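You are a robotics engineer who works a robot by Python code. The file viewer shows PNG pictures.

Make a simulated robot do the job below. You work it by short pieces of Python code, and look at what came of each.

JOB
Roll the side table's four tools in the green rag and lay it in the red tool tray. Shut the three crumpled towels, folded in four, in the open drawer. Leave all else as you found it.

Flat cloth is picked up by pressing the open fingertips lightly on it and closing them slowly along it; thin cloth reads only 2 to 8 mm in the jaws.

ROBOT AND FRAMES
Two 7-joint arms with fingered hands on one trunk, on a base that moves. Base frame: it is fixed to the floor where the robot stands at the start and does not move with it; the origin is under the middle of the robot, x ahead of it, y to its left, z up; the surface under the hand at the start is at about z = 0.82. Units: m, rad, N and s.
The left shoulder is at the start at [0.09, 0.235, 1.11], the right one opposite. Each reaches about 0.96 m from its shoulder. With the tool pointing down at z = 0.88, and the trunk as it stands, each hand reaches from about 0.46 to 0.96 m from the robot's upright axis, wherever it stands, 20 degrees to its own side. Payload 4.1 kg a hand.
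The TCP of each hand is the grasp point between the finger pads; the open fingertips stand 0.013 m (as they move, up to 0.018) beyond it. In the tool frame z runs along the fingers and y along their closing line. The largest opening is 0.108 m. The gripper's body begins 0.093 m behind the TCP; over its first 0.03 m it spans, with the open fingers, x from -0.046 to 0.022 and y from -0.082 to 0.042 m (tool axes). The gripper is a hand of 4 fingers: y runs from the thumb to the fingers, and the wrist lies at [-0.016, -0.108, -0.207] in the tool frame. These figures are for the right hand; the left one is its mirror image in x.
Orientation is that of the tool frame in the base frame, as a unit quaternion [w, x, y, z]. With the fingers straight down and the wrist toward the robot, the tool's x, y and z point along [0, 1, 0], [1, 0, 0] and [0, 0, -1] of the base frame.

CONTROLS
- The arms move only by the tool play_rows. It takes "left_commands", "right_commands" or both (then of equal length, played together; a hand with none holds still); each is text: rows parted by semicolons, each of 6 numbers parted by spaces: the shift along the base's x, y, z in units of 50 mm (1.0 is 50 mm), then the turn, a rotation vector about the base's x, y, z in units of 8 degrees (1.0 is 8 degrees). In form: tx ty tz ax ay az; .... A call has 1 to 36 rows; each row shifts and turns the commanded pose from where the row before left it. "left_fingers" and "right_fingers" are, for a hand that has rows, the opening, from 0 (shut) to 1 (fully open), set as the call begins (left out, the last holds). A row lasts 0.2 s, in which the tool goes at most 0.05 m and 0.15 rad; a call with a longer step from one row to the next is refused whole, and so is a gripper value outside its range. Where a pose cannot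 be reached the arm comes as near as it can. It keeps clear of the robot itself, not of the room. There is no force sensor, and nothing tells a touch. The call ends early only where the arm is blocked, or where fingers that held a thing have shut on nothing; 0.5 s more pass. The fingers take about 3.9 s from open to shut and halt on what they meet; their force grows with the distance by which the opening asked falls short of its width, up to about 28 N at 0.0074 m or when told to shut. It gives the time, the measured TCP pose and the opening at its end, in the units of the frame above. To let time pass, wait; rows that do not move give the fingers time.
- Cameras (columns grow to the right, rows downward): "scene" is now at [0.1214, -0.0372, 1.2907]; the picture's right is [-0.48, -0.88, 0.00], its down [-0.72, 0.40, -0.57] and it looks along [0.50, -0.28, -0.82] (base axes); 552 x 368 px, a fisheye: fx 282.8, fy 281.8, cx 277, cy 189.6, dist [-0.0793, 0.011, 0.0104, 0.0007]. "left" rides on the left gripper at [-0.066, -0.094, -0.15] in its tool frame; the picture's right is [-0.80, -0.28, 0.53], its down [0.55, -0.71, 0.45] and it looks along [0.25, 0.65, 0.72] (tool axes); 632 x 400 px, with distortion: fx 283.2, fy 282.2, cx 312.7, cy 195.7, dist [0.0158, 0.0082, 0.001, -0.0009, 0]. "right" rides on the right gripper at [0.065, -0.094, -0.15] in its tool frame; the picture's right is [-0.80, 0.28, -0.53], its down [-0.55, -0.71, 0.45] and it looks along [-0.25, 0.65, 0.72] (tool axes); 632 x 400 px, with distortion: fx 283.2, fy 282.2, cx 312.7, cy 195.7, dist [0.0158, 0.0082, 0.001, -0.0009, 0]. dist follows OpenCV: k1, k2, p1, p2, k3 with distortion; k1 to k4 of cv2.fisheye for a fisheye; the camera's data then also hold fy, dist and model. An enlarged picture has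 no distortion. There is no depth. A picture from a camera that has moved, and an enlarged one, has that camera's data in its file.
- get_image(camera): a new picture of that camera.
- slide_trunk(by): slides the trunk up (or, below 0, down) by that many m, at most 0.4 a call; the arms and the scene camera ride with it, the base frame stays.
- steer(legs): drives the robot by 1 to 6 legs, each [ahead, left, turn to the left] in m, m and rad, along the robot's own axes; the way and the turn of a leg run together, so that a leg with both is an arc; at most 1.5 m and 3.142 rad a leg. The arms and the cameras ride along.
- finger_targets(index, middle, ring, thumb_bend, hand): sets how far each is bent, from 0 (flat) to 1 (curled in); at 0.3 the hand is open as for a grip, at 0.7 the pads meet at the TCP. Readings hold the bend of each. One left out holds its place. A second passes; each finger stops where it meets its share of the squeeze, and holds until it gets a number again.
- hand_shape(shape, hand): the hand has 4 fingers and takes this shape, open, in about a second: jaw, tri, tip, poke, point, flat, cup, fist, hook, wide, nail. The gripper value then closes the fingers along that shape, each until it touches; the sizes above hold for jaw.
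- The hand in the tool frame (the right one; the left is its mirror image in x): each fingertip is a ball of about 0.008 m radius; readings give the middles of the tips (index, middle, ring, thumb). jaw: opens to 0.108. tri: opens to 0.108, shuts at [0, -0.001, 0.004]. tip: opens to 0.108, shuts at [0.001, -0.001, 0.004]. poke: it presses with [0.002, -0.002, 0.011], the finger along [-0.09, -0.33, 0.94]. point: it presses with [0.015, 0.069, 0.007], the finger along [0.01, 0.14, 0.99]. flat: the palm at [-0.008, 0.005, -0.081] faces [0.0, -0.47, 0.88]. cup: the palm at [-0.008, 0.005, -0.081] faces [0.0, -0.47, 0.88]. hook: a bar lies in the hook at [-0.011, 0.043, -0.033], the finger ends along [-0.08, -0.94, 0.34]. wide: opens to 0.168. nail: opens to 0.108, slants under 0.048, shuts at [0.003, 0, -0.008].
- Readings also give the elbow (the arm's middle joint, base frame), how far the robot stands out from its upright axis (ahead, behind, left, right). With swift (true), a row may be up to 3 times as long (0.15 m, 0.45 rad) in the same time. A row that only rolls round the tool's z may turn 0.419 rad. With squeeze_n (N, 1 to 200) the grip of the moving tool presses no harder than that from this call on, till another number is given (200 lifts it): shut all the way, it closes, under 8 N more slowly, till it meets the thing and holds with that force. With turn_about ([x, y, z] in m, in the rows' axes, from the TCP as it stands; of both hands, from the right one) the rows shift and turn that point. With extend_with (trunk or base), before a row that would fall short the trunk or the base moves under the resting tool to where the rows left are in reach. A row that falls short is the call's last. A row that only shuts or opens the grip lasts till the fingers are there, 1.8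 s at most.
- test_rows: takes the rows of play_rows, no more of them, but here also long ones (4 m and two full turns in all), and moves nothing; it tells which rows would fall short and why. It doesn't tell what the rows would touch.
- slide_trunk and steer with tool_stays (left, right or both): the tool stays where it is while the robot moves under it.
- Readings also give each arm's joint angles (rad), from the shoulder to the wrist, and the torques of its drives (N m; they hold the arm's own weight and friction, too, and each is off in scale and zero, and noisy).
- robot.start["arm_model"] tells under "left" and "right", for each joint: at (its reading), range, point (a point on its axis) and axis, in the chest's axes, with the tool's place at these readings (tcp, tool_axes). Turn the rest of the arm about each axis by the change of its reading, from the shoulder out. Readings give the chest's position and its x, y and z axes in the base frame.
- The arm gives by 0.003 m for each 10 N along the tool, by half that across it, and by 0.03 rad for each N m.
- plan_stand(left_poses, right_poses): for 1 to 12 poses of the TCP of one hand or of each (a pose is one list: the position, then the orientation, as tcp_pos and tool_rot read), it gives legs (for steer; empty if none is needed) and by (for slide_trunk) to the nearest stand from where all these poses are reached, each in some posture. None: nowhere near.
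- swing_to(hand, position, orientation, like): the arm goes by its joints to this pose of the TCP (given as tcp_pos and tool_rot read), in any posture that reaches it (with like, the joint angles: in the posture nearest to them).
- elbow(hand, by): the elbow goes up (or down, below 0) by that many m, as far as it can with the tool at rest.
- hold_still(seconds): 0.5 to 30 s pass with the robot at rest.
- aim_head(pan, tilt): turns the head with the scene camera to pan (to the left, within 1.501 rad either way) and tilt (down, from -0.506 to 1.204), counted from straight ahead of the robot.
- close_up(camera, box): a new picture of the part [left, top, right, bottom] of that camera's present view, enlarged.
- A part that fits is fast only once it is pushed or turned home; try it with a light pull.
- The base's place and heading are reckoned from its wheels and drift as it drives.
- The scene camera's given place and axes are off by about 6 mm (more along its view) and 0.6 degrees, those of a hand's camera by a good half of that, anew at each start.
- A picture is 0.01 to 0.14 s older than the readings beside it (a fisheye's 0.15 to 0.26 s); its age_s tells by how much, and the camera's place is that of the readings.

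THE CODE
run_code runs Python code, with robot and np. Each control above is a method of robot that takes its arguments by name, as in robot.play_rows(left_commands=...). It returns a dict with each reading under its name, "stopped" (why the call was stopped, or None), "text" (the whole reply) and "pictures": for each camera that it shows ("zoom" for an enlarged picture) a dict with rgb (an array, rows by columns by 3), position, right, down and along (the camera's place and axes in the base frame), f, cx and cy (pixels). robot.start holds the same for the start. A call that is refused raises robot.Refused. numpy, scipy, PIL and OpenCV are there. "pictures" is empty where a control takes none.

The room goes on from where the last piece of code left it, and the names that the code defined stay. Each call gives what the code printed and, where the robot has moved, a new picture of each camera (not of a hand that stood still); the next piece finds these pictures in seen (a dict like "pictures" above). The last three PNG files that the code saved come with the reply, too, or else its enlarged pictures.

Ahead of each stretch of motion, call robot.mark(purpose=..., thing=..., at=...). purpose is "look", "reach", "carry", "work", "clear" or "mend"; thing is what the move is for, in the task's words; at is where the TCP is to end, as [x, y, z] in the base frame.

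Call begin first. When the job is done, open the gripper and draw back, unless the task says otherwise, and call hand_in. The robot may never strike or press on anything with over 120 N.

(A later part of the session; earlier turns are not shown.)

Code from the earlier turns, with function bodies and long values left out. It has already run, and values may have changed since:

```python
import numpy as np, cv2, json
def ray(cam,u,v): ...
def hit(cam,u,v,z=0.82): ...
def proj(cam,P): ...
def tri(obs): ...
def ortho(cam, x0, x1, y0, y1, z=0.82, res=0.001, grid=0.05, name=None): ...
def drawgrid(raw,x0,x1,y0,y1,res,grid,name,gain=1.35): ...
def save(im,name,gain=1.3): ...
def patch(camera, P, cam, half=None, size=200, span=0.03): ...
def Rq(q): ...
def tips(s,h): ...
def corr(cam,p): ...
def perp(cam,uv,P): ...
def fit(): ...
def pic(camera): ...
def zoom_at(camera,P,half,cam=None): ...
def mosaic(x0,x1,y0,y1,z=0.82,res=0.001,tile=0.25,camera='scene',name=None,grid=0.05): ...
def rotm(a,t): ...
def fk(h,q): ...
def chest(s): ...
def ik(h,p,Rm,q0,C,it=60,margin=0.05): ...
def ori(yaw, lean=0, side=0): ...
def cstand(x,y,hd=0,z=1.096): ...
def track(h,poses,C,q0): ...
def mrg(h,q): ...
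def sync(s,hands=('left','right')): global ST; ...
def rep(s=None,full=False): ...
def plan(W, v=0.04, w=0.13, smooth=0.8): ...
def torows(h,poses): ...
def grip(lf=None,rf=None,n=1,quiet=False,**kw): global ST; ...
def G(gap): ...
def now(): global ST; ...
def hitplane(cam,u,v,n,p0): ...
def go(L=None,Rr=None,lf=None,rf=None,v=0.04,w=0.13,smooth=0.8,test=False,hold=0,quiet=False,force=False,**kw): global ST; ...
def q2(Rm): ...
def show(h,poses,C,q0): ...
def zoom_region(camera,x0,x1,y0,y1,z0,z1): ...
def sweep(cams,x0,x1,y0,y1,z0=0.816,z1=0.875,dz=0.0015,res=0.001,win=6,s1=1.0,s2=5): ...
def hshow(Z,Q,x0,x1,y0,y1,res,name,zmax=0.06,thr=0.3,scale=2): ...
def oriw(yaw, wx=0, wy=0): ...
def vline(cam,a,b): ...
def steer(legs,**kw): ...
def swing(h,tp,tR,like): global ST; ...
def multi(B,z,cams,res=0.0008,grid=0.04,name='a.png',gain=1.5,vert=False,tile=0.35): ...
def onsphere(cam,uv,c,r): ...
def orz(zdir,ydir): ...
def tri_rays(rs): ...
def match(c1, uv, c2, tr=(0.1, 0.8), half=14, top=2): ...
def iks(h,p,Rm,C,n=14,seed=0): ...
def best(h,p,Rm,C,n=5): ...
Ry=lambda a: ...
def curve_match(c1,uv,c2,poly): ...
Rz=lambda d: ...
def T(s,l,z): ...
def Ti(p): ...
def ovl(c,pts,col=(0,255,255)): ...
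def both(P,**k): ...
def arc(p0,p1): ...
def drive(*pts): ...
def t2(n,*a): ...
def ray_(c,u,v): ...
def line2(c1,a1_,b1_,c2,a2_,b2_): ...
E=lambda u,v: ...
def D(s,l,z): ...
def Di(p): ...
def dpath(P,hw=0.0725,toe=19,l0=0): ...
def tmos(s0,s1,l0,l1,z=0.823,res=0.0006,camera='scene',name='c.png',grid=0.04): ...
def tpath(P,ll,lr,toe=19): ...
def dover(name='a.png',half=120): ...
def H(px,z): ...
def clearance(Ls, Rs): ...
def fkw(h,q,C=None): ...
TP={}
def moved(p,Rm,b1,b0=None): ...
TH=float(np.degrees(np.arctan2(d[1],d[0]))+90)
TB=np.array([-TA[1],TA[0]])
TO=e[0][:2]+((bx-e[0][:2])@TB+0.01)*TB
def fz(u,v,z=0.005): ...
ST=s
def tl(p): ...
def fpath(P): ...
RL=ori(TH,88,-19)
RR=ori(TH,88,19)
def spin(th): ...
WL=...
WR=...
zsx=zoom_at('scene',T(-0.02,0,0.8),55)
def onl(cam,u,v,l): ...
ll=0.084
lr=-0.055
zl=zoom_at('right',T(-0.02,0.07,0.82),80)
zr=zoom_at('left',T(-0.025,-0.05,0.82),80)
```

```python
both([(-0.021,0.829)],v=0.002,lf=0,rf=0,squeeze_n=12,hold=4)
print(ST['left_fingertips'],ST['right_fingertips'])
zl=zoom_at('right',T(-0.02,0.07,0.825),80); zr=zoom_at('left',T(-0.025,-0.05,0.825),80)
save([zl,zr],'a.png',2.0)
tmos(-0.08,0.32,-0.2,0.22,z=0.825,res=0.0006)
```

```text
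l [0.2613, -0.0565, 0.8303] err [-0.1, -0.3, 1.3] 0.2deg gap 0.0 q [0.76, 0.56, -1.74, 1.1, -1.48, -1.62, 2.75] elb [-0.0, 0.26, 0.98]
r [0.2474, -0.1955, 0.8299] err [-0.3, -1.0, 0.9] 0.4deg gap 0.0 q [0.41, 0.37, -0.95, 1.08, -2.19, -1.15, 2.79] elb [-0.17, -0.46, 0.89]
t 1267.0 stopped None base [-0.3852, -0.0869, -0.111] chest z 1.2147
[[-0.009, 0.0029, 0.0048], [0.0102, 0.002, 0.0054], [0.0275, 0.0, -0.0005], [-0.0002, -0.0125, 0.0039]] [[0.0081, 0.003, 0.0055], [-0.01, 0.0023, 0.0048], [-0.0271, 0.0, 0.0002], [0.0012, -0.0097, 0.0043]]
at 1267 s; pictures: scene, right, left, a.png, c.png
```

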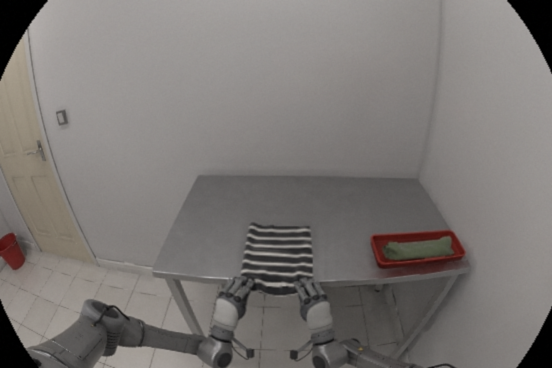

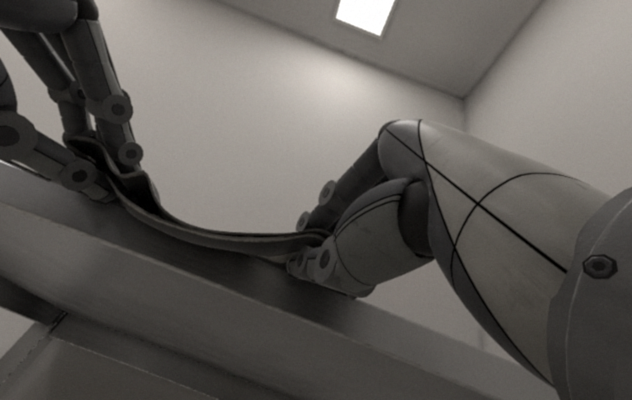

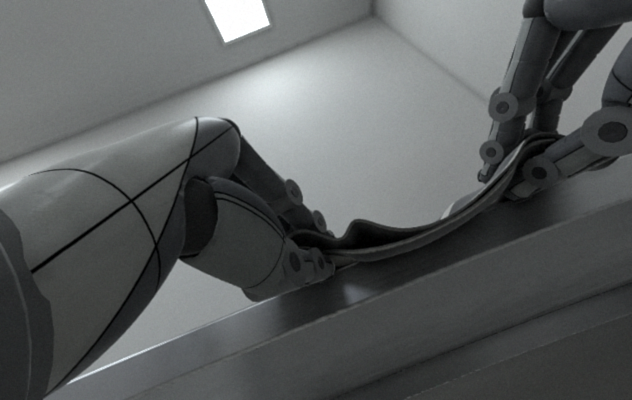

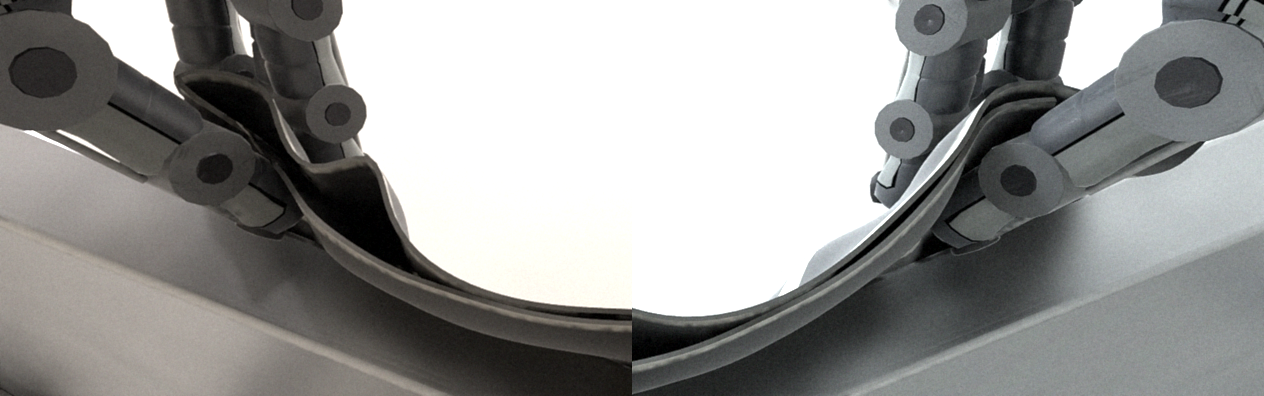

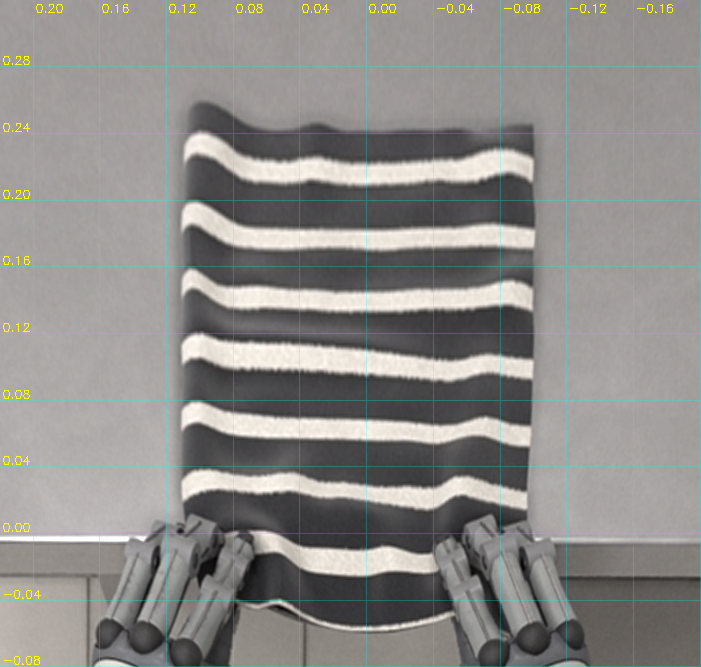

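```python
ll=0.089;lr=-0.061
robot.mark(purpose='work',thing='black towel',at=T(0.14,ll,0.955).tolist())
L_,R_=tpath([(-0.03,0.845,84),(-0.044,0.88,75),(-0.055,0.96,52),(-0.066,1.04,34),(-0.074,1.10,24)],ll,lr)
go(L_,R_,v=0.025,hold=2,quiet=True)
L_,R_=tpath([(-0.072,1.025,22)],ll,lr)
go(L_,R_,v=0.02)
zs3=zoom_at('scene',T(-0.05,0,0.9),80)
save(zs3,'a.png',1.7)
zr3=zoom_at('right',T(-0.05,0,0.9),190);zl3=zoom_at('left',T(-0.05,0,0.9),190);save([zl3,zr3],'b.png',2.0)
```

```text
l [0.2098, -0.0475, 1.0255] err [-1.3, -1.3, 0.5] 0.4deg gap 0.0 q [1.24, 1.15, -1.6, 2.41, 0.06, -1.17, 2.09] elb [0.02, 0.38, 1.22]
r [0.1967, -0.1962, 1.0254] err [0.3, -0.7, 0.4] 0.3deg gap 0.0 q [0.58, 0.41, -0.71, 2.32, 0.03, -1.56, 1.12] elb [-0.11, -0.47, 0.93]
t 1273.1 stopped None base [-0.3852, -0.0869, -0.111] chest z 1.2148
at 1273 s; pictures: scene, right, left, a.png, b.png
```

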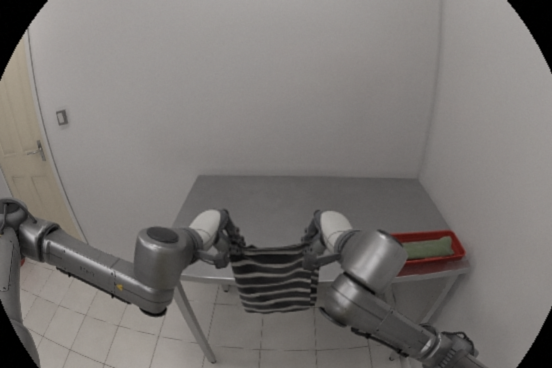

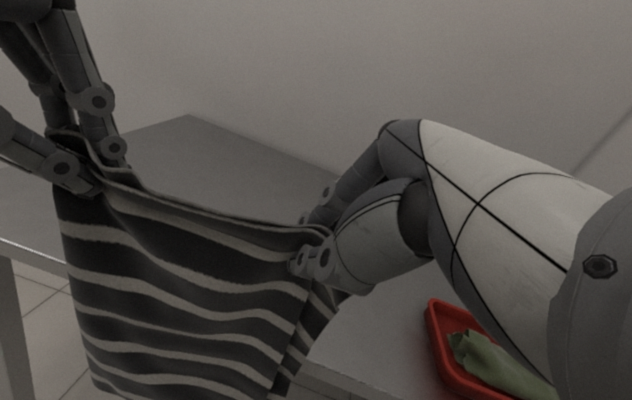

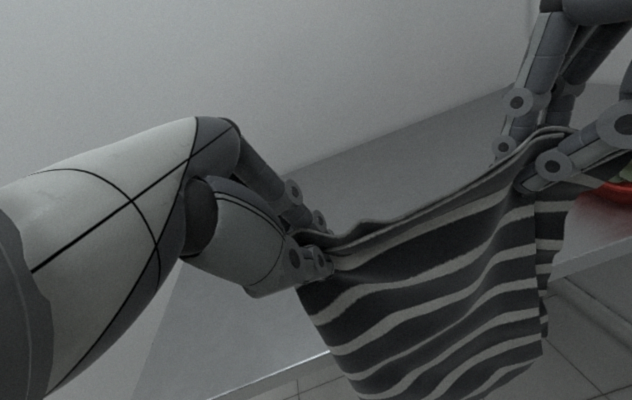

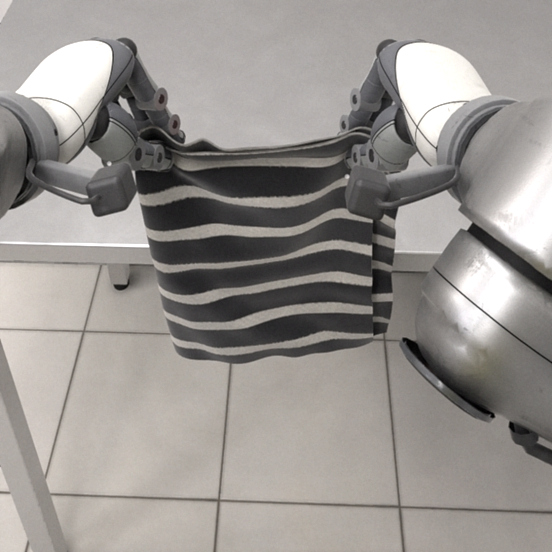

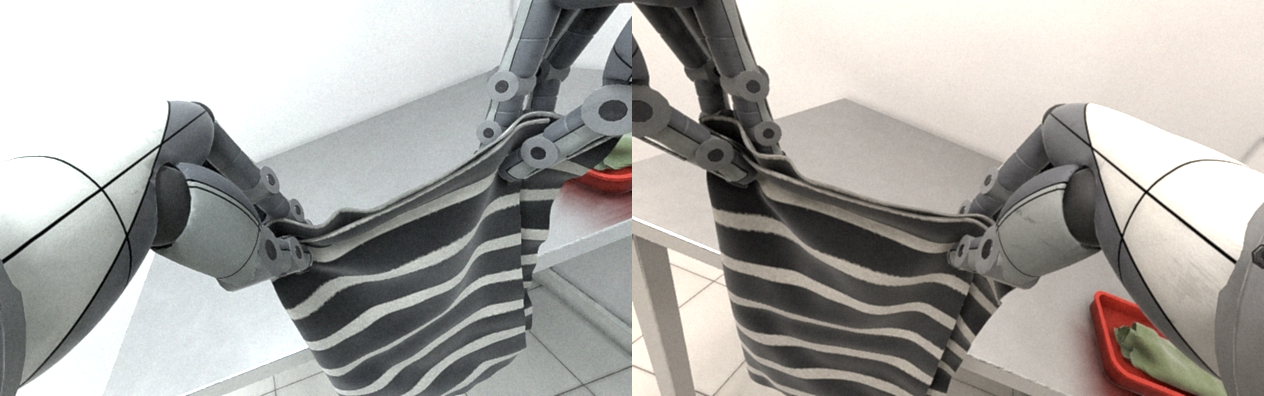

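```python
L_,R_=tpath([(0,1.025,25),(0.07,1.005,28),(0.122,0.968,32),(0.138,0.953,33)],ll,lr)
go(L_,R_,v=0.02)
tmos(-0.08,0.22,-0.16,0.18,z=0.823,res=0.0005)
zr3=zoom_at('right',T(0.05,0,0.85),190);zl3=zoom_at('left',T(0.05,0,0.85),190);save([zl3,zr3],'b.png',2.0)
```

```text
l [0.4191, -0.0679, 0.9538] err [-1.0, -1.1, 0.8] 0.3deg gap 0.0 q [1.11, 0.86, -1.49, 1.59, -0.25, -0.69, 2.14] elb [0.06, 0.31, 1.14]
r [0.4048, -0.2164, 0.9533] err [-0.6, -0.3, 0.3] 0.5deg gap 0.0 q [0.68, 0.32, -0.65, 1.56, -0.09, -0.8, 1.06] elb [-0.08, -0.44, 0.95]
t 1276.8 stopped None base [-0.3852, -0.0869, -0.111] chest z 1.2154
at 1277 s; pictures: scene, right, left, c.png, b.png
```

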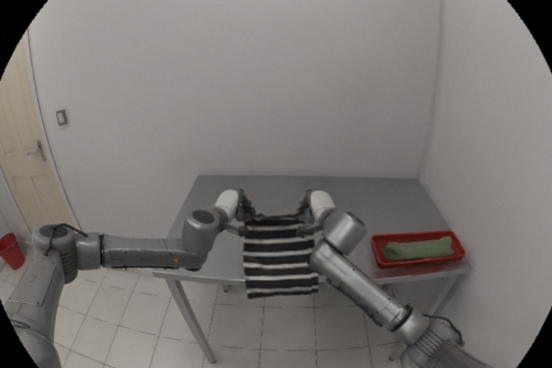

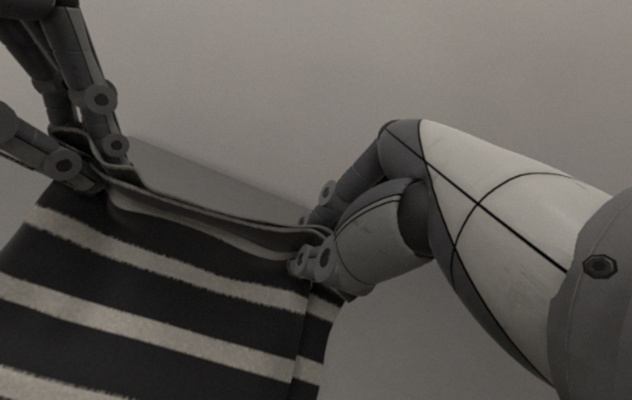

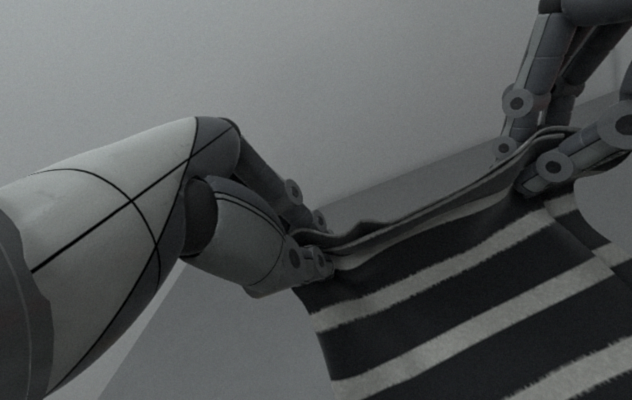

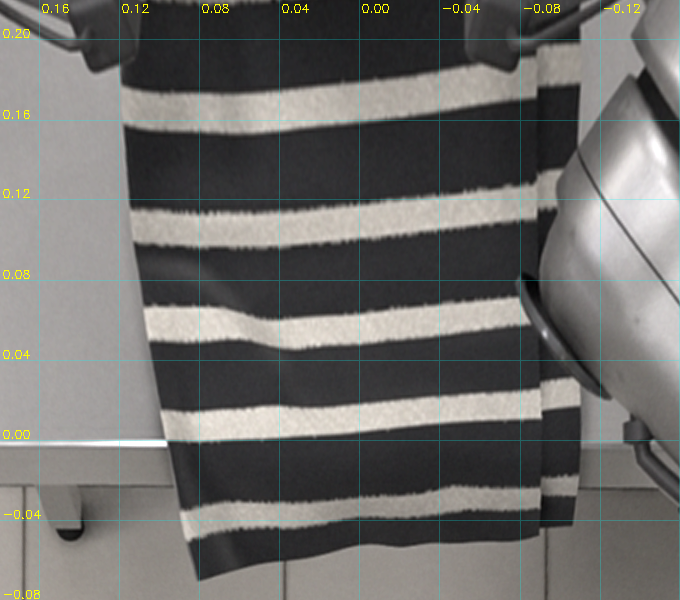

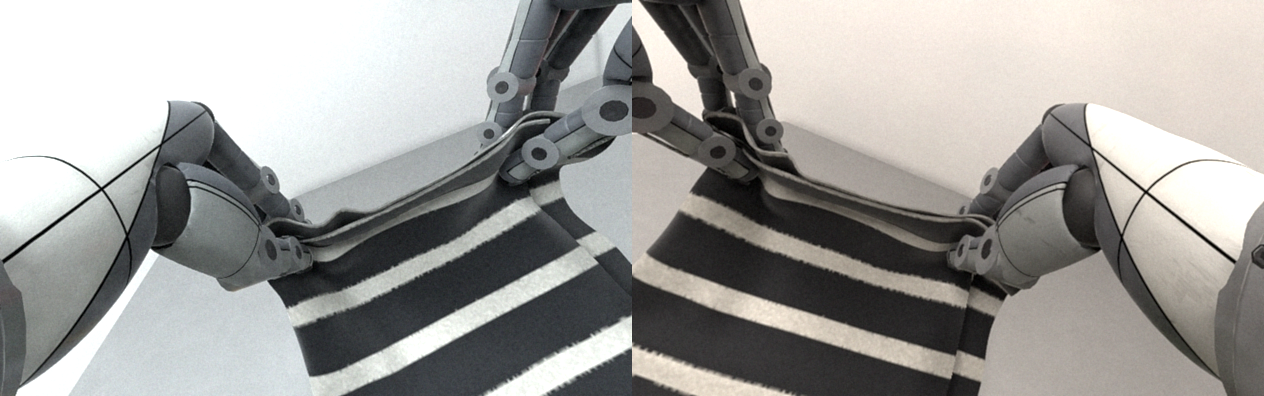

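```python
go([(T(0.153,ll,0.95),ori(TH,34,-19))],[(T(0.143,lr,0.95),ori(TH,34,19))],v=0.008)
tmos(-0.08,0.22,-0.16,0.18,z=0.823,res=0.0005)
```

```text
l [0.4337, -0.0686, 0.9501] err [-1.3, -0.3, 0.1] 0.3deg gap 0.0 q [1.09, 0.83, -1.46, 1.52, -0.28, -0.66, 2.15] elb [0.06, 0.3, 1.13]
r [0.4102, -0.2174, 0.9502] err [-0.1, -0.8, 0.2] 0.6deg gap 0.0 q [0.67, 0.31, -0.64, 1.53, -0.11, -0.77, 1.07] elb [-0.08, -0.44, 0.94]
t 1278.3 stopped None base [-0.3852, -0.0869, -0.111] chest z 1.2154
at 1278 s; pictures: scene, right, left, c.png
```

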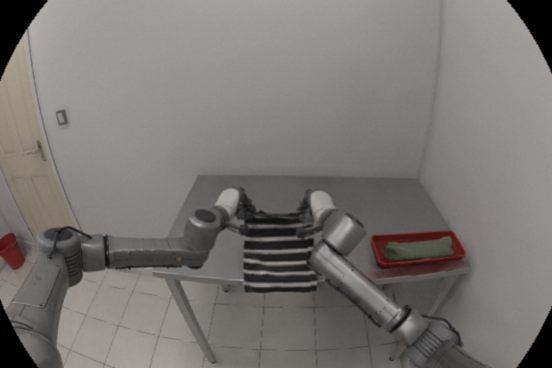

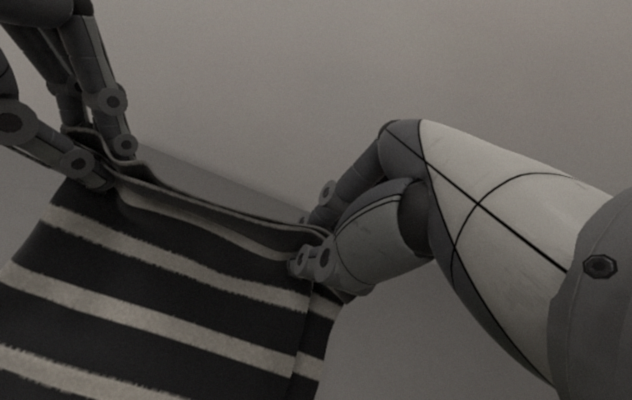

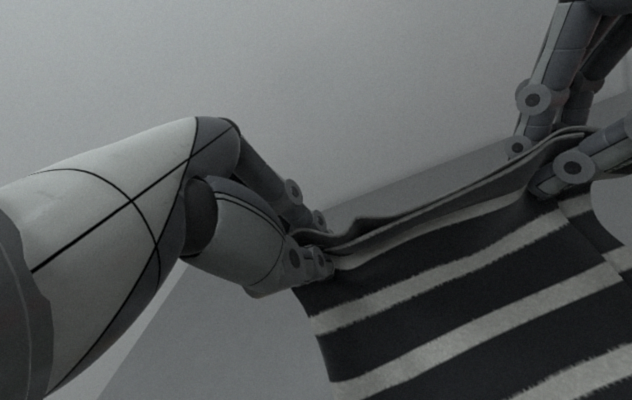

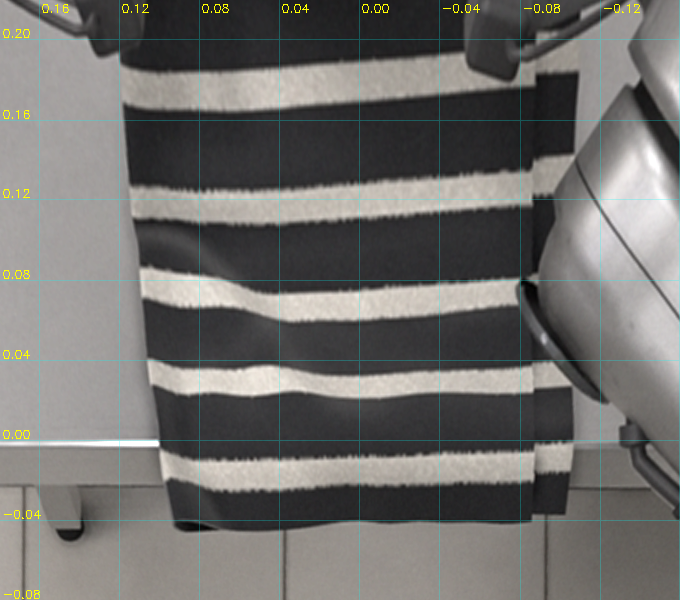

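```python
ll=0.081;lr=-0.066
robot.mark(purpose='work',thing='black towel',at=T(-0.008,ll,0.85).tolist())
P=[(0.10,0.944,37),(0.055,0.929,42),(0.018,0.898,47),(-0.002,0.867,51),(-0.007,0.851,53)]
L_,R_=tpath(P,ll,lr)
L_[0]=(T(0.103,0.086,0.944),L_[0][1]);R_[0]=(T(0.097,-0.063,0.944),R_[0][1])
go(L_,R_,v=0.018)
tmos(-0.08,0.22,-0.16,0.18,z=0.826,res=0.0005)
zr3=zoom_at('right',T(0.0,0.02,0.84),130);zl3=zoom_at('left',T(0.0,-0.01,0.84),130);save([zl3,zr3],'b.png',2.0)
```

```text
l [0.2736, -0.0609, 0.8515] err [-1.4, -0.4, 0.5] 0.3deg gap 0.0 q [0.72, 0.8, -1.5, 1.66, -1.05, -1.06, 2.41] elb [-0.02, 0.34, 1.01]
r [0.2606, -0.207, 0.8505] err [0.0, -0.2, -0.5] 0.3deg gap 0.0 q [0.08, 0.07, -0.39, 1.57, -1.4, -0.14, 1.68] elb [-0.28, -0.36, 0.84]
t 1281.8 stopped None base [-0.3852, -0.0869, -0.111] chest z 1.2148
at 1282 s; pictures: scene, right, left, c.png, b.png
```

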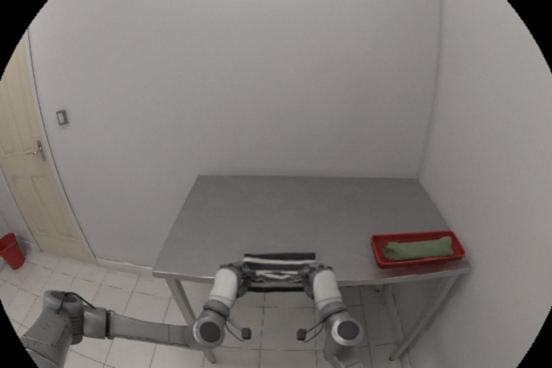

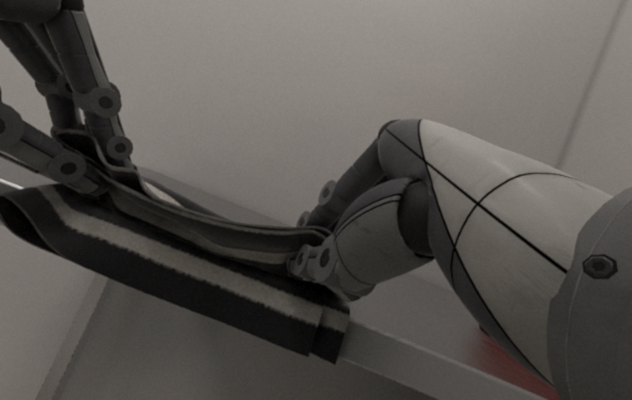

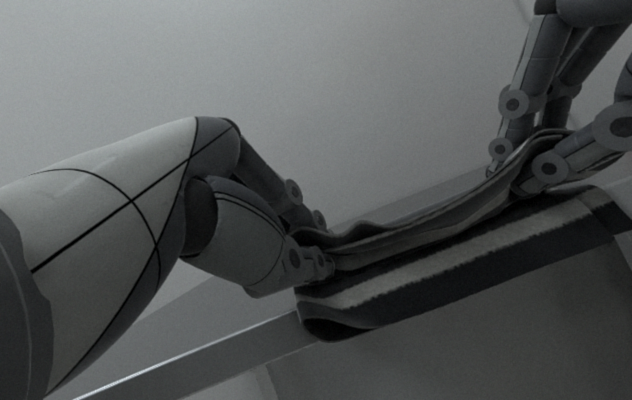

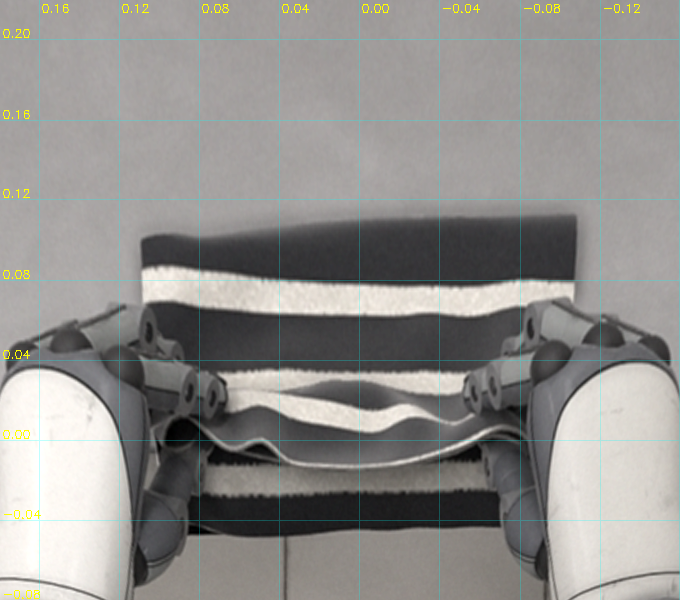

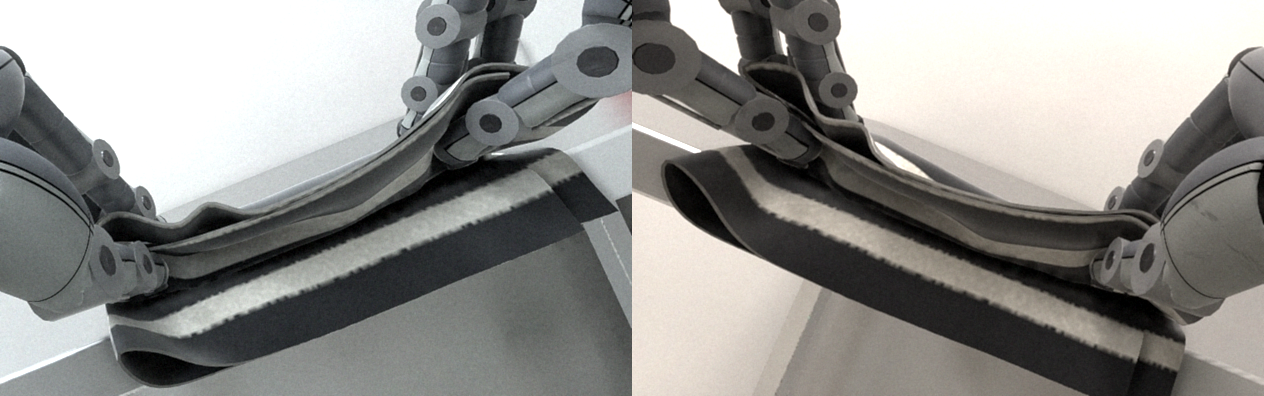

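```python
robot.mark(purpose='clear',thing='black towel',at=T(-0.075,ll,0.812).tolist())
grip(G(0.022),G(0.022),quiet=True)
L_,R_=tpath([(-0.03,0.852,56),(-0.062,0.85,66)],ll,lr)
go(L_,R_,v=0.012,quiet=True)
ll=0.078;lr=-0.062
L_,R_=tpath([(-0.082,0.835,78),(-0.08,0.812,88)],ll,lr)
go(L_,R_,lf=G(0.072),rf=G(0.072),v=0.01,w=0.08)
tmos(-0.08,0.22,-0.16,0.18,z=0.826,res=0.0005)
zl=zoom_at('right',T(-0.02,0.06,0.82),90); zr=zoom_at('left',T(-0.025,-0.05,0.82),90)
save([zl,zr],'a.png',2.0)
```

```text
l [0.2009, -0.0574, 0.8129] err [-1.2, -1.0, 0.9] 0.2deg gap 0.0703 q [0.58, 0.57, -1.56, 1.18, -1.7, -1.57, 2.67] elb [-0.05, 0.28, 0.94]
r [0.1884, -0.196, 0.8124] err [0.1, -0.3, 0.4] 0.4deg gap 0.0722 q [0.26, 0.37, -0.87, 1.18, -2.33, -1.14, 2.79] elb [-0.23, -0.46, 0.87]
t 1287.0 stopped None base [-0.3852, -0.0869, -0.111] chest z 1.2152
at 1287 s; pictures: scene, right, left, c.png, a.png
```

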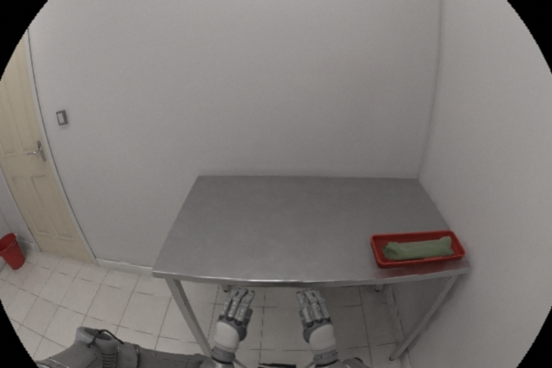

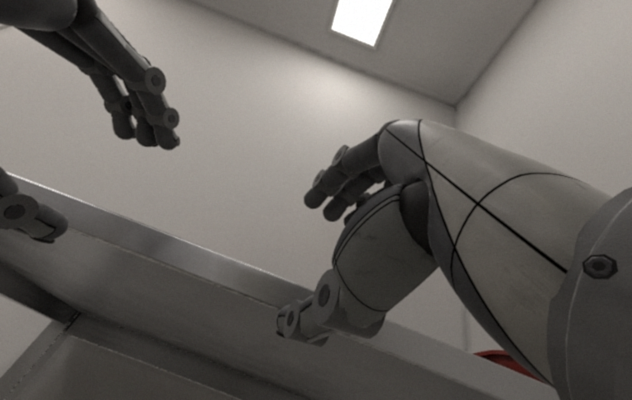

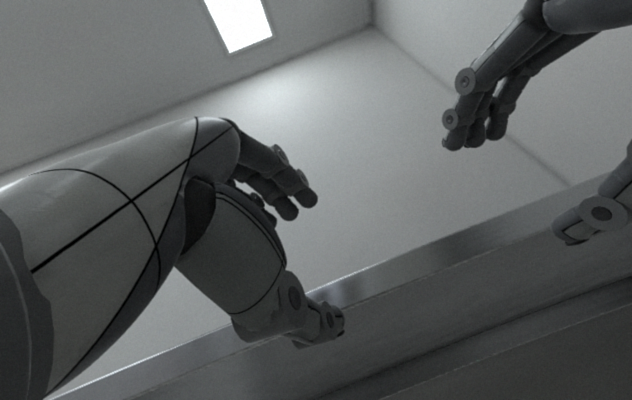

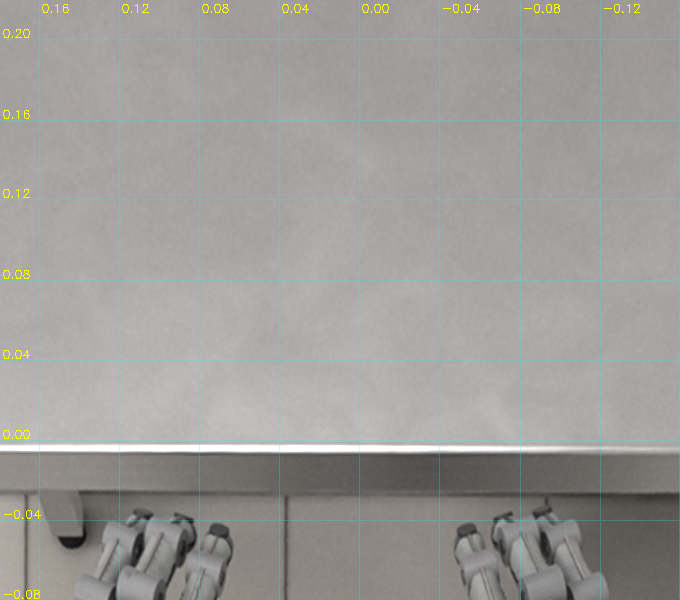

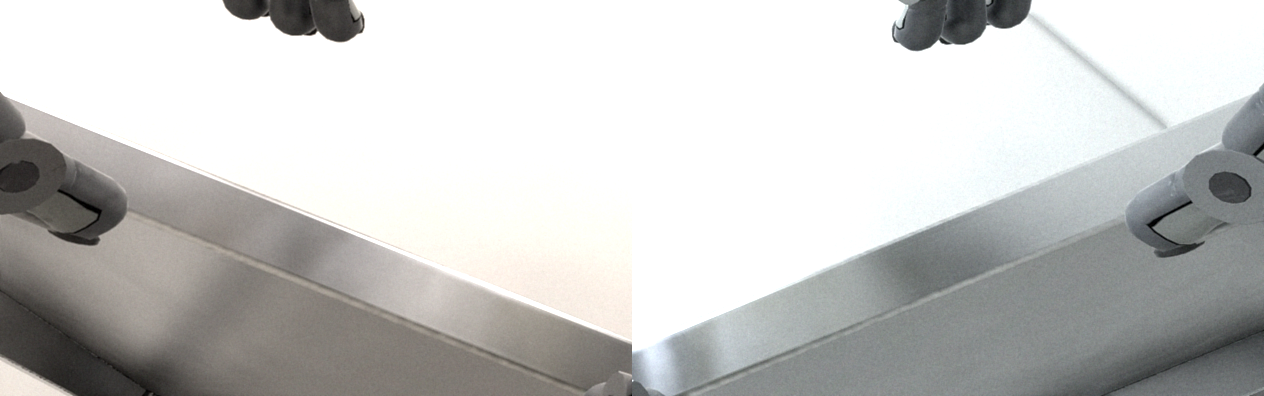

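```python
robot.mark(purpose='mend',thing='black towel',at=T(-0.1,0.0,0.02).tolist())
s=robot.aim_head(pan=0.0,tilt=1.1);ST=s
Pf=T(-0.07,0.0,0.0)
zs=zoom_at('scene',Pf,45);save(cv2.resize(zs['rgb'],None,fx=1.6,fy=1.6,interpolation=cv2.INTER_CUBIC),'a.png',1.6)
print(Ti(hit(zs,276,276,0.0)))
```

```text
[-0.0753  0.0055  0.    ]
at 1288 s; pictures: scene, a.png
```

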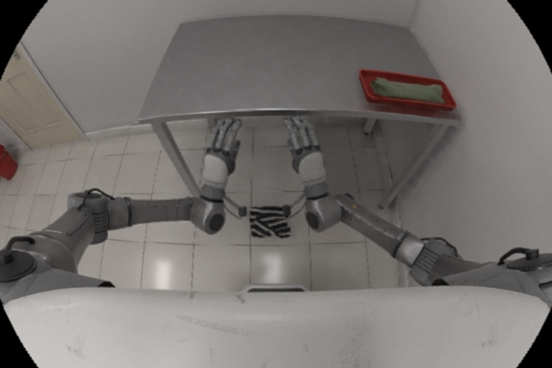

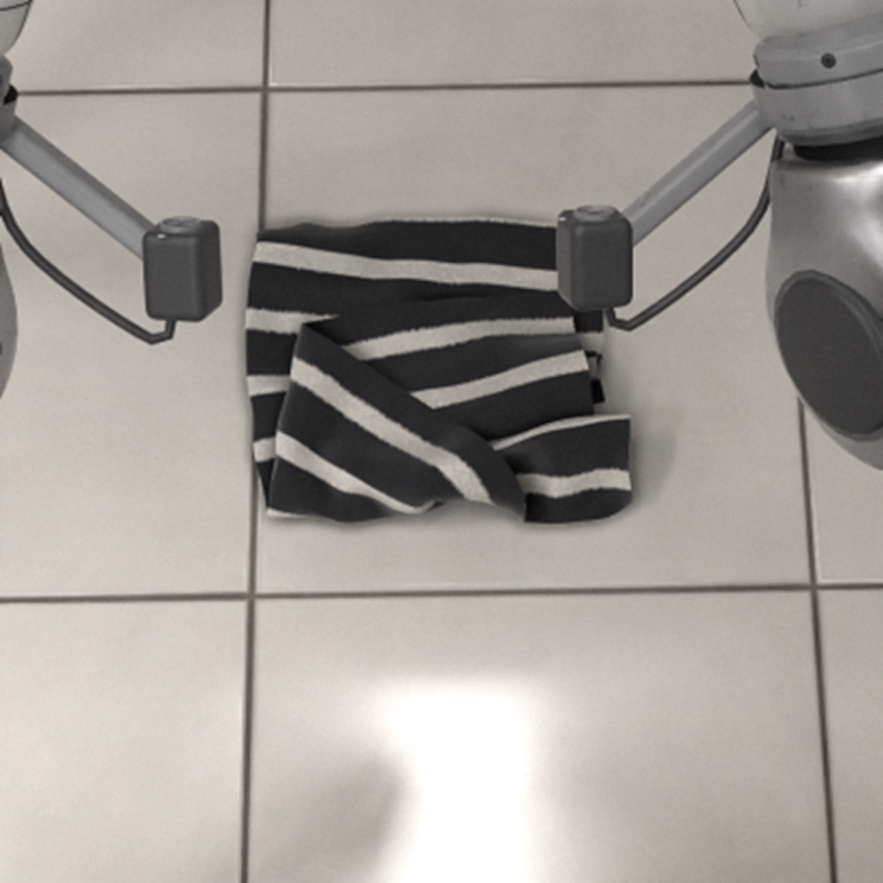

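```python
WL=[(T(-0.11,0.11,0.82),ori(TH-5,55,-10)),(T(-0.13,0.16,0.80),ori(TH-12,18,0))]
WR=[(T(-0.11,-0.10,0.82),ori(TH+5,55,10)),(T(-0.13,-0.15,0.80),ori(TH+12,18,0))]
show('left',WL,chest(ST),np.array(ST['left_joint angles']));show('right',WR,chest(ST),np.array(ST['right_joint angles']))
go(WL,WR,lf=G(0.035),rf=G(0.035),v=0.03,w=0.13)
print(ST['stands out'])
assert ST['stands out'][0]<0.63
s=robot.slide_trunk(by=-0.4);sync(s,['left','right']);ST=s
s=robot.slide_trunk(by=-0.13);sync(s,['left','right']);ST=s;rep()
Pf=T(-0.05,0.02,0.01)
zs=zoom_at('scene',Pf,52);save(cv2.resize(zs['rgb'],None,fx=1.8,fy=1.8,interpolation=cv2.INTER_CUBIC),'a.png',1.8)
zl=zoom_at('left',Pf,130);zr=zoom_at('right',Pf,130);save([zl,zr],'b.png',2.0)
```

```text
l [ 0.18 -0.02  0.82] err 0.000 [ 0.51  0.84 -1.49  1.79 -1.22 -1.19  2.27] elb [-0.08  0.37  0.98]
l [0.16 0.03 0.8 ] err 0.000 [ 0.66  1.04 -1.52  2.15 -0.33 -1.07  1.73] elb [-0.06  0.41  1.06]
r [ 0.15 -0.23  0.82] err 0.000 [-0.03  0.41 -0.69  1.73 -1.61 -0.48  2.03] elb [-0.34 -0.47  0.86]
r [ 0.13 -0.28  0.8 ] err 0.000 [ 0.19  0.63 -0.89  2.13 -0.23 -1.1   1.  ] elb [-0.27 -0.55  0.9 ]
l [0.1588, 0.0288, 0.801] err [-1.5, -1.3, 1.0] 0.3deg gap 0.0338 q [0.74, 1.05, -1.63, 2.16, -0.35, -1.1, 1.82] elb [-0.04, 0.41, 1.08]
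r [0.1292, -0.2791, 0.7999] err [-0.7, -0.7, -0.1] 0.2deg gap 0.0334 q [0.17, 0.61, -0.87, 2.14, -0.24, -1.11, 0.96] elb [-0.28, -0.54, 0.9]
t 1291.3 stopped None base [-0.3852, -0.0869, -0.111] chest z 1.2144
[0.59, 0.29, 0.61, 0.52]
l [0.159, 0.0287, 0.2716] err [0.0, 0.0, 0.0] 0.0deg gap 0.0338 q [0.74, 1.05, -1.62, 2.16, -0.35, -1.1, 1.82] elb [-0.04, 0.41, 0.55]
r [0.129, -0.2789, 0.2708] err [0.0, 0.0, 0.0] 0.0deg gap 0.0334 q [0.17, 0.61, -0.87, 2.14, -0.24, -1.11, 0.96] elb [-0.28, -0.54, 0.37]
t 1298.9 stopped None base [-0.3852, -0.0869, -0.111] chest z 0.6853
at 1299 s; pictures: scene, right, left, a.png, b.png
```

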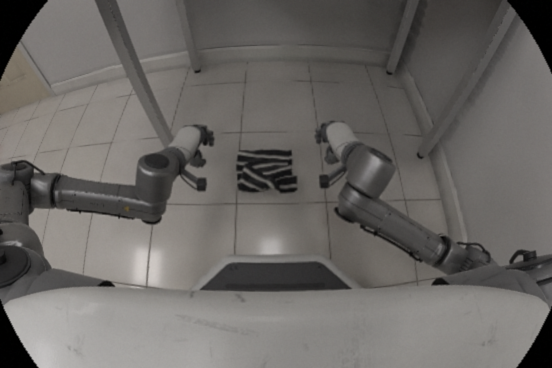

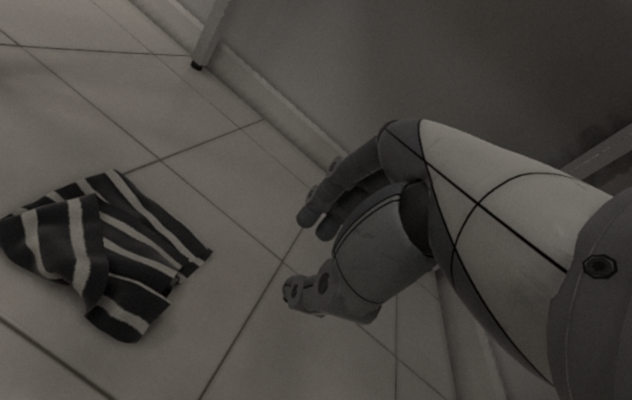

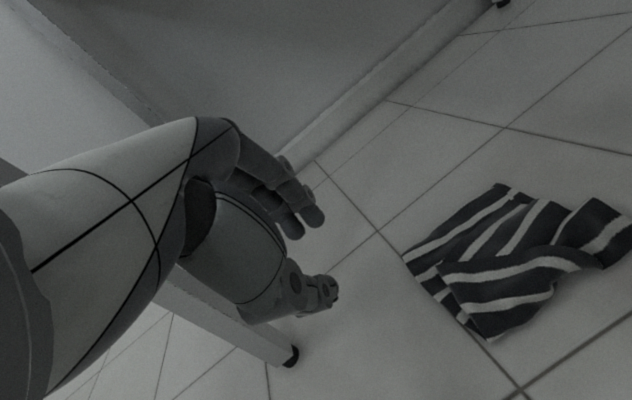

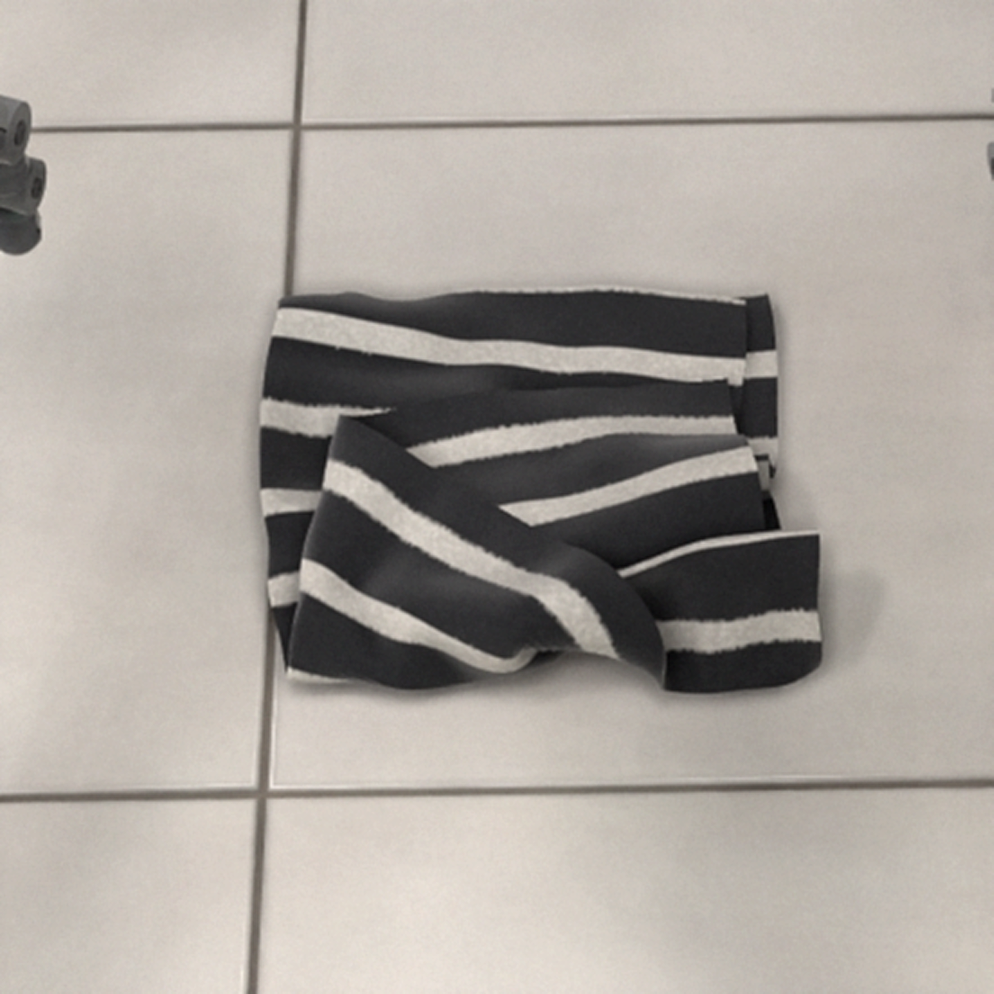

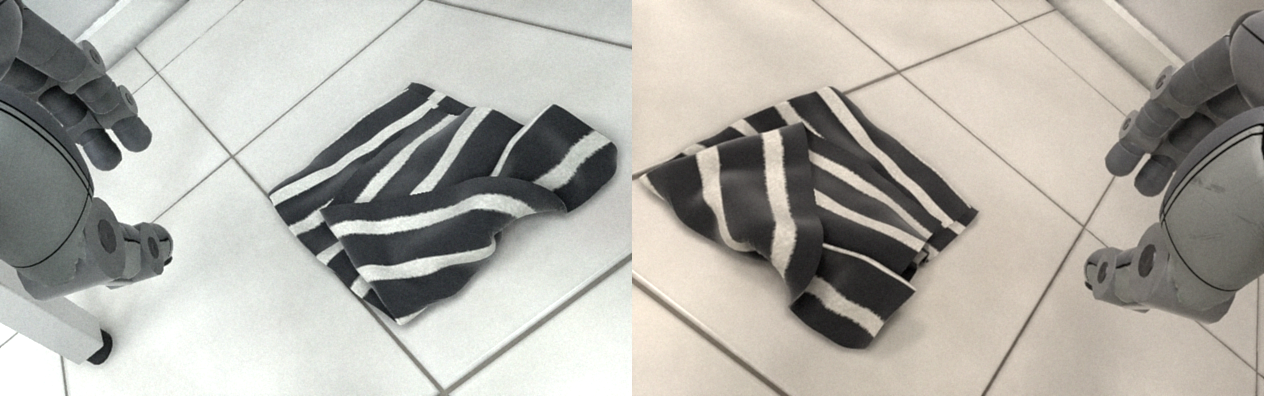

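```python
k=1.8
C={'far L':((280,297),(272,196),None),'far R short':((745,300),(434,90),(331,222)),'far R long':((770,293),(412,83),(345,210)),'flip corner':((340,415),(322,210),(172,124)),'near R far end':((819,533),(554,104),(284,289)),'near R':((818,672),(612,160),(235,347)),'near L':((290,680),(398,323),(5,177)),'pleat R':((728,380),(462,108),(295,232))}
for n,(a,b,c) in C.items():
    o=[(zs,a[0]/k,a[1]/k),(zl,*b)]+([(zr,*c)] if c else [])
    p,e=tri(o);TP[n]=p;print(n,Ti(p),e)
z1=zoom_at('right',TP['near R']*0.5+TP['far R short']*0.5,62);z2=zoom_at('left',TP['near R']*0.5+TP['far R short']*0.5,62)
save([z1,z2],'a.png',2.4)
z3=zoom_at('left',TP['flip corner'],62);z4=zoom_at('right',TP['flip corner'],62)
save([z3,z4],'b.png',2.4)
```

```text
far L [0.047  0.1083 0.0127] [0.0031, 0.0031]
far R short [ 0.0283 -0.0789  0.0136] [0.0139, 0.008, 0.0061]
far R long [ 0.0519 -0.0832  0.0044] [0.0025, 0.001, 0.0019]
flip corner [-0.0129  0.0823  0.0232] [0.0014, 0.0014, 0.0005]
near R far end [-0.0775 -0.0951  0.0402] [0.0006, 0.0012, 0.001]
near R [-0.1104 -0.096  -0.0047] [0.0015, 0.0005, 0.0021]
near L [-0.1189  0.1008  0.0125] [0.001, 0.0008, 0.0003]
pleat R [-0.0191 -0.0661  0.0313] [0.0123, 0.0071, 0.0053]
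at 1299 s; pictures: a.png, b.png
```

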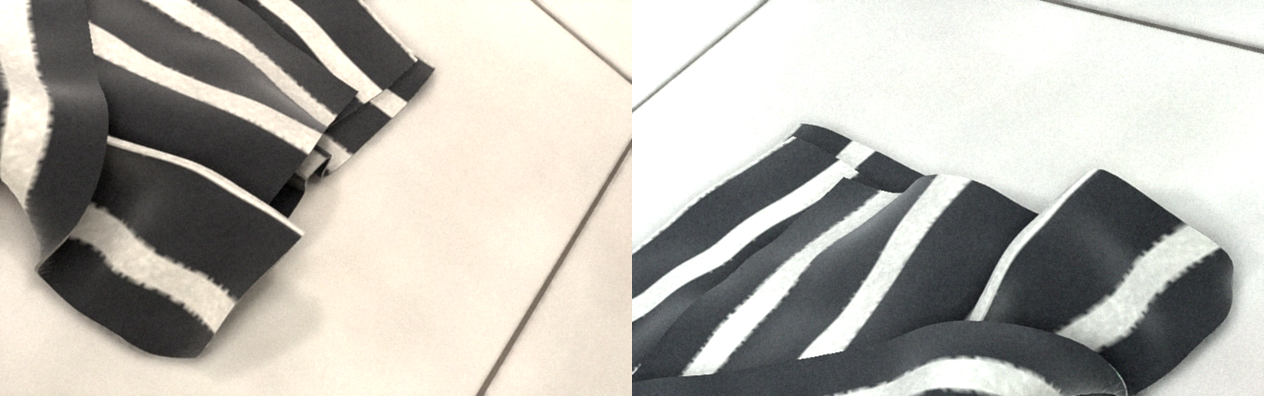

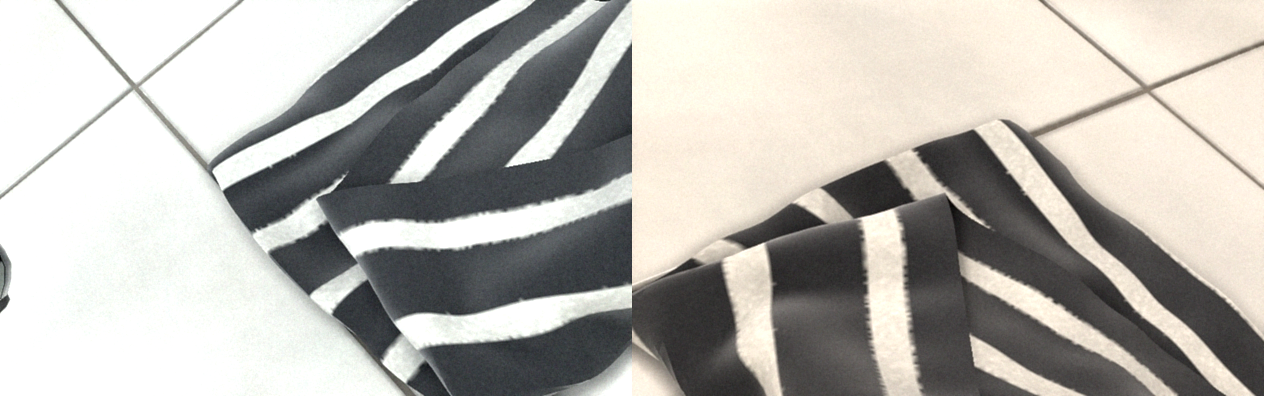

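```python
bb=ST['robot x, y, heading']
print('leg foot',Ti(hit(pic('left'),291,357,0.0)))
for cz in (0.62,0.565):
    C_=cstand(bb[0],bb[1],bb[2],cz);dz=cz-ST['chest position'][2]
    for h,W in (('left',[(T(-0.04,0.12,0.11),ori(TH-35,8)),(T(0.021,0.094,0.06),ori(TH-50,2)),(T(0.021,0.094,0.013),ori(TH-50,2))]),('right',[(T(-0.04,-0.09,0.11),ori(TH+50,8)),(T(0.034,-0.055,0.06),ori(TH+80,2)),(T(0.034,-0.055,0.013),ori(TH+80,2))])):
        for (p,Rm),(q,e,P) in list(zip(W,track(h,W,C_,np.array(ST[h+'_joint angles']))))[-2:]:
            P,A=fkw(h,q,C_); print(cz,h,'err %.3f'%e,q.round(2),'elb',Ti(P[3]).round(2),[Ti(P[5]+t*A[5]).round(2).tolist() for t in (-0.1,0,0.1)])
for n,(u,v) in {'far L':(280,297),'far mid':(520,292),'far R short':(745,300),'far R long':(770,293),'long hem near':(777,440),'short hem':(745,375),'inner corner':(728,380),'inner mid':(560,388),'inner left':(400,408),'fold edge':(262,410)}.items():
    print(n,Ti(hit(zs,u/k,v/k,0.004)),Ti(hit(zs,u/k,v/k,0.012)))
```

```text
leg foot [0.0409 0.36   0.    ]
0.62 left err 0.000 [ 1.08  0.61 -1.95  1.13  0.08  0.02  1.45] elb [-0.24  0.36  0.48] [[0.02, 0.14, 0.33], [-0.04, 0.19, 0.26], [-0.1, 0.24, 0.2]]
0.62 left err 0.000 [ 0.98  0.51 -1.9   0.94  0.08  0.09  1.39] elb [-0.26  0.34  0.43] [[0.02, 0.15, 0.28], [-0.04, 0.19, 0.22], [-0.1, 0.24, 0.15]]
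0.62 right err 0.000 [ 1.04  0.32 -1.34  0.79  1.95 -0.72 -1.14] elb [-0.24 -0.28  0.44] [[0.0, -0.09, 0.32], [0.03, -0.17, 0.26], [0.06, -0.25, 0.21]]
0.62 right err 0.012 [ 0.9   0.14 -0.87  0.55  1.56 -0.87 -1.29] elb [-0.27 -0.24  0.4 ] [[0.0, -0.09, 0.28], [0.02, -0.17, 0.22], [0.03, -0.25, 0.16]]
0.565 left err 0.000 [ 1.2   0.69 -2.    1.34  0.27 -0.07  1.33] elb [-0.23  0.38  0.48] [[0.03, 0.15, 0.32], [-0.04, 0.19, 0.26], [-0.11, 0.24, 0.2]]
0.565 left err 0.000 [ 1.1   0.62 -1.95  1.2   0.25 -0.03  1.29] elb [-0.24  0.36  0.43] [[0.03, 0.15, 0.28], [-0.04, 0.19, 0.22], [-0.11, 0.23, 0.16]]
0.565 right err 0.000 [ 1.13  0.46 -1.47  1.05  1.98 -0.64 -0.95] elb [-0.22 -0.33  0.44] [[-0.02, -0.1, 0.31], [0.03, -0.17, 0.26], [0.08, -0.24, 0.21]]
0.565 right err 0.000 [ 1.06  0.34 -1.38  0.83  1.99 -0.7  -1.12] elb [-0.24 -0.29  0.4 ] [[-0.0, -0.1, 0.27], [0.03, -0.17, 0.22], [0.06, -0.25, 0.16]]
far L [0.0561 0.1116 0.004 ] [0.0506 0.1104 0.012 ]
far mid [0.0565 0.0152 0.004 ] [0.0509 0.0149 0.012 ]
far R short [ 0.0507 -0.0752  0.004 ] [ 0.0452 -0.0747  0.012 ]
far R long [ 0.0539 -0.0854  0.004 ] [ 0.0484 -0.0848  0.012 ]
long hem near [-0.0151 -0.085   0.004 ] [-0.02   -0.0844  0.012 ]
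short hem [ 0.0151 -0.0737  0.004 ] [ 0.01   -0.0732  0.012 ]
inner corner [ 0.0129 -0.0669  0.004 ] [ 0.0078 -0.0665  0.012 ]
inner mid [ 0.0106 -0.0005  0.004 ] [ 0.0055 -0.0007  0.012 ]
inner left [0.0027 0.0624 0.004 ] [-0.0024  0.0617  0.012 ]
fold edge [0.0029 0.1166 0.004 ] [-0.0021  0.1153  0.012 ]
at 1299 s; pictures: none, as the robot has not moved
```

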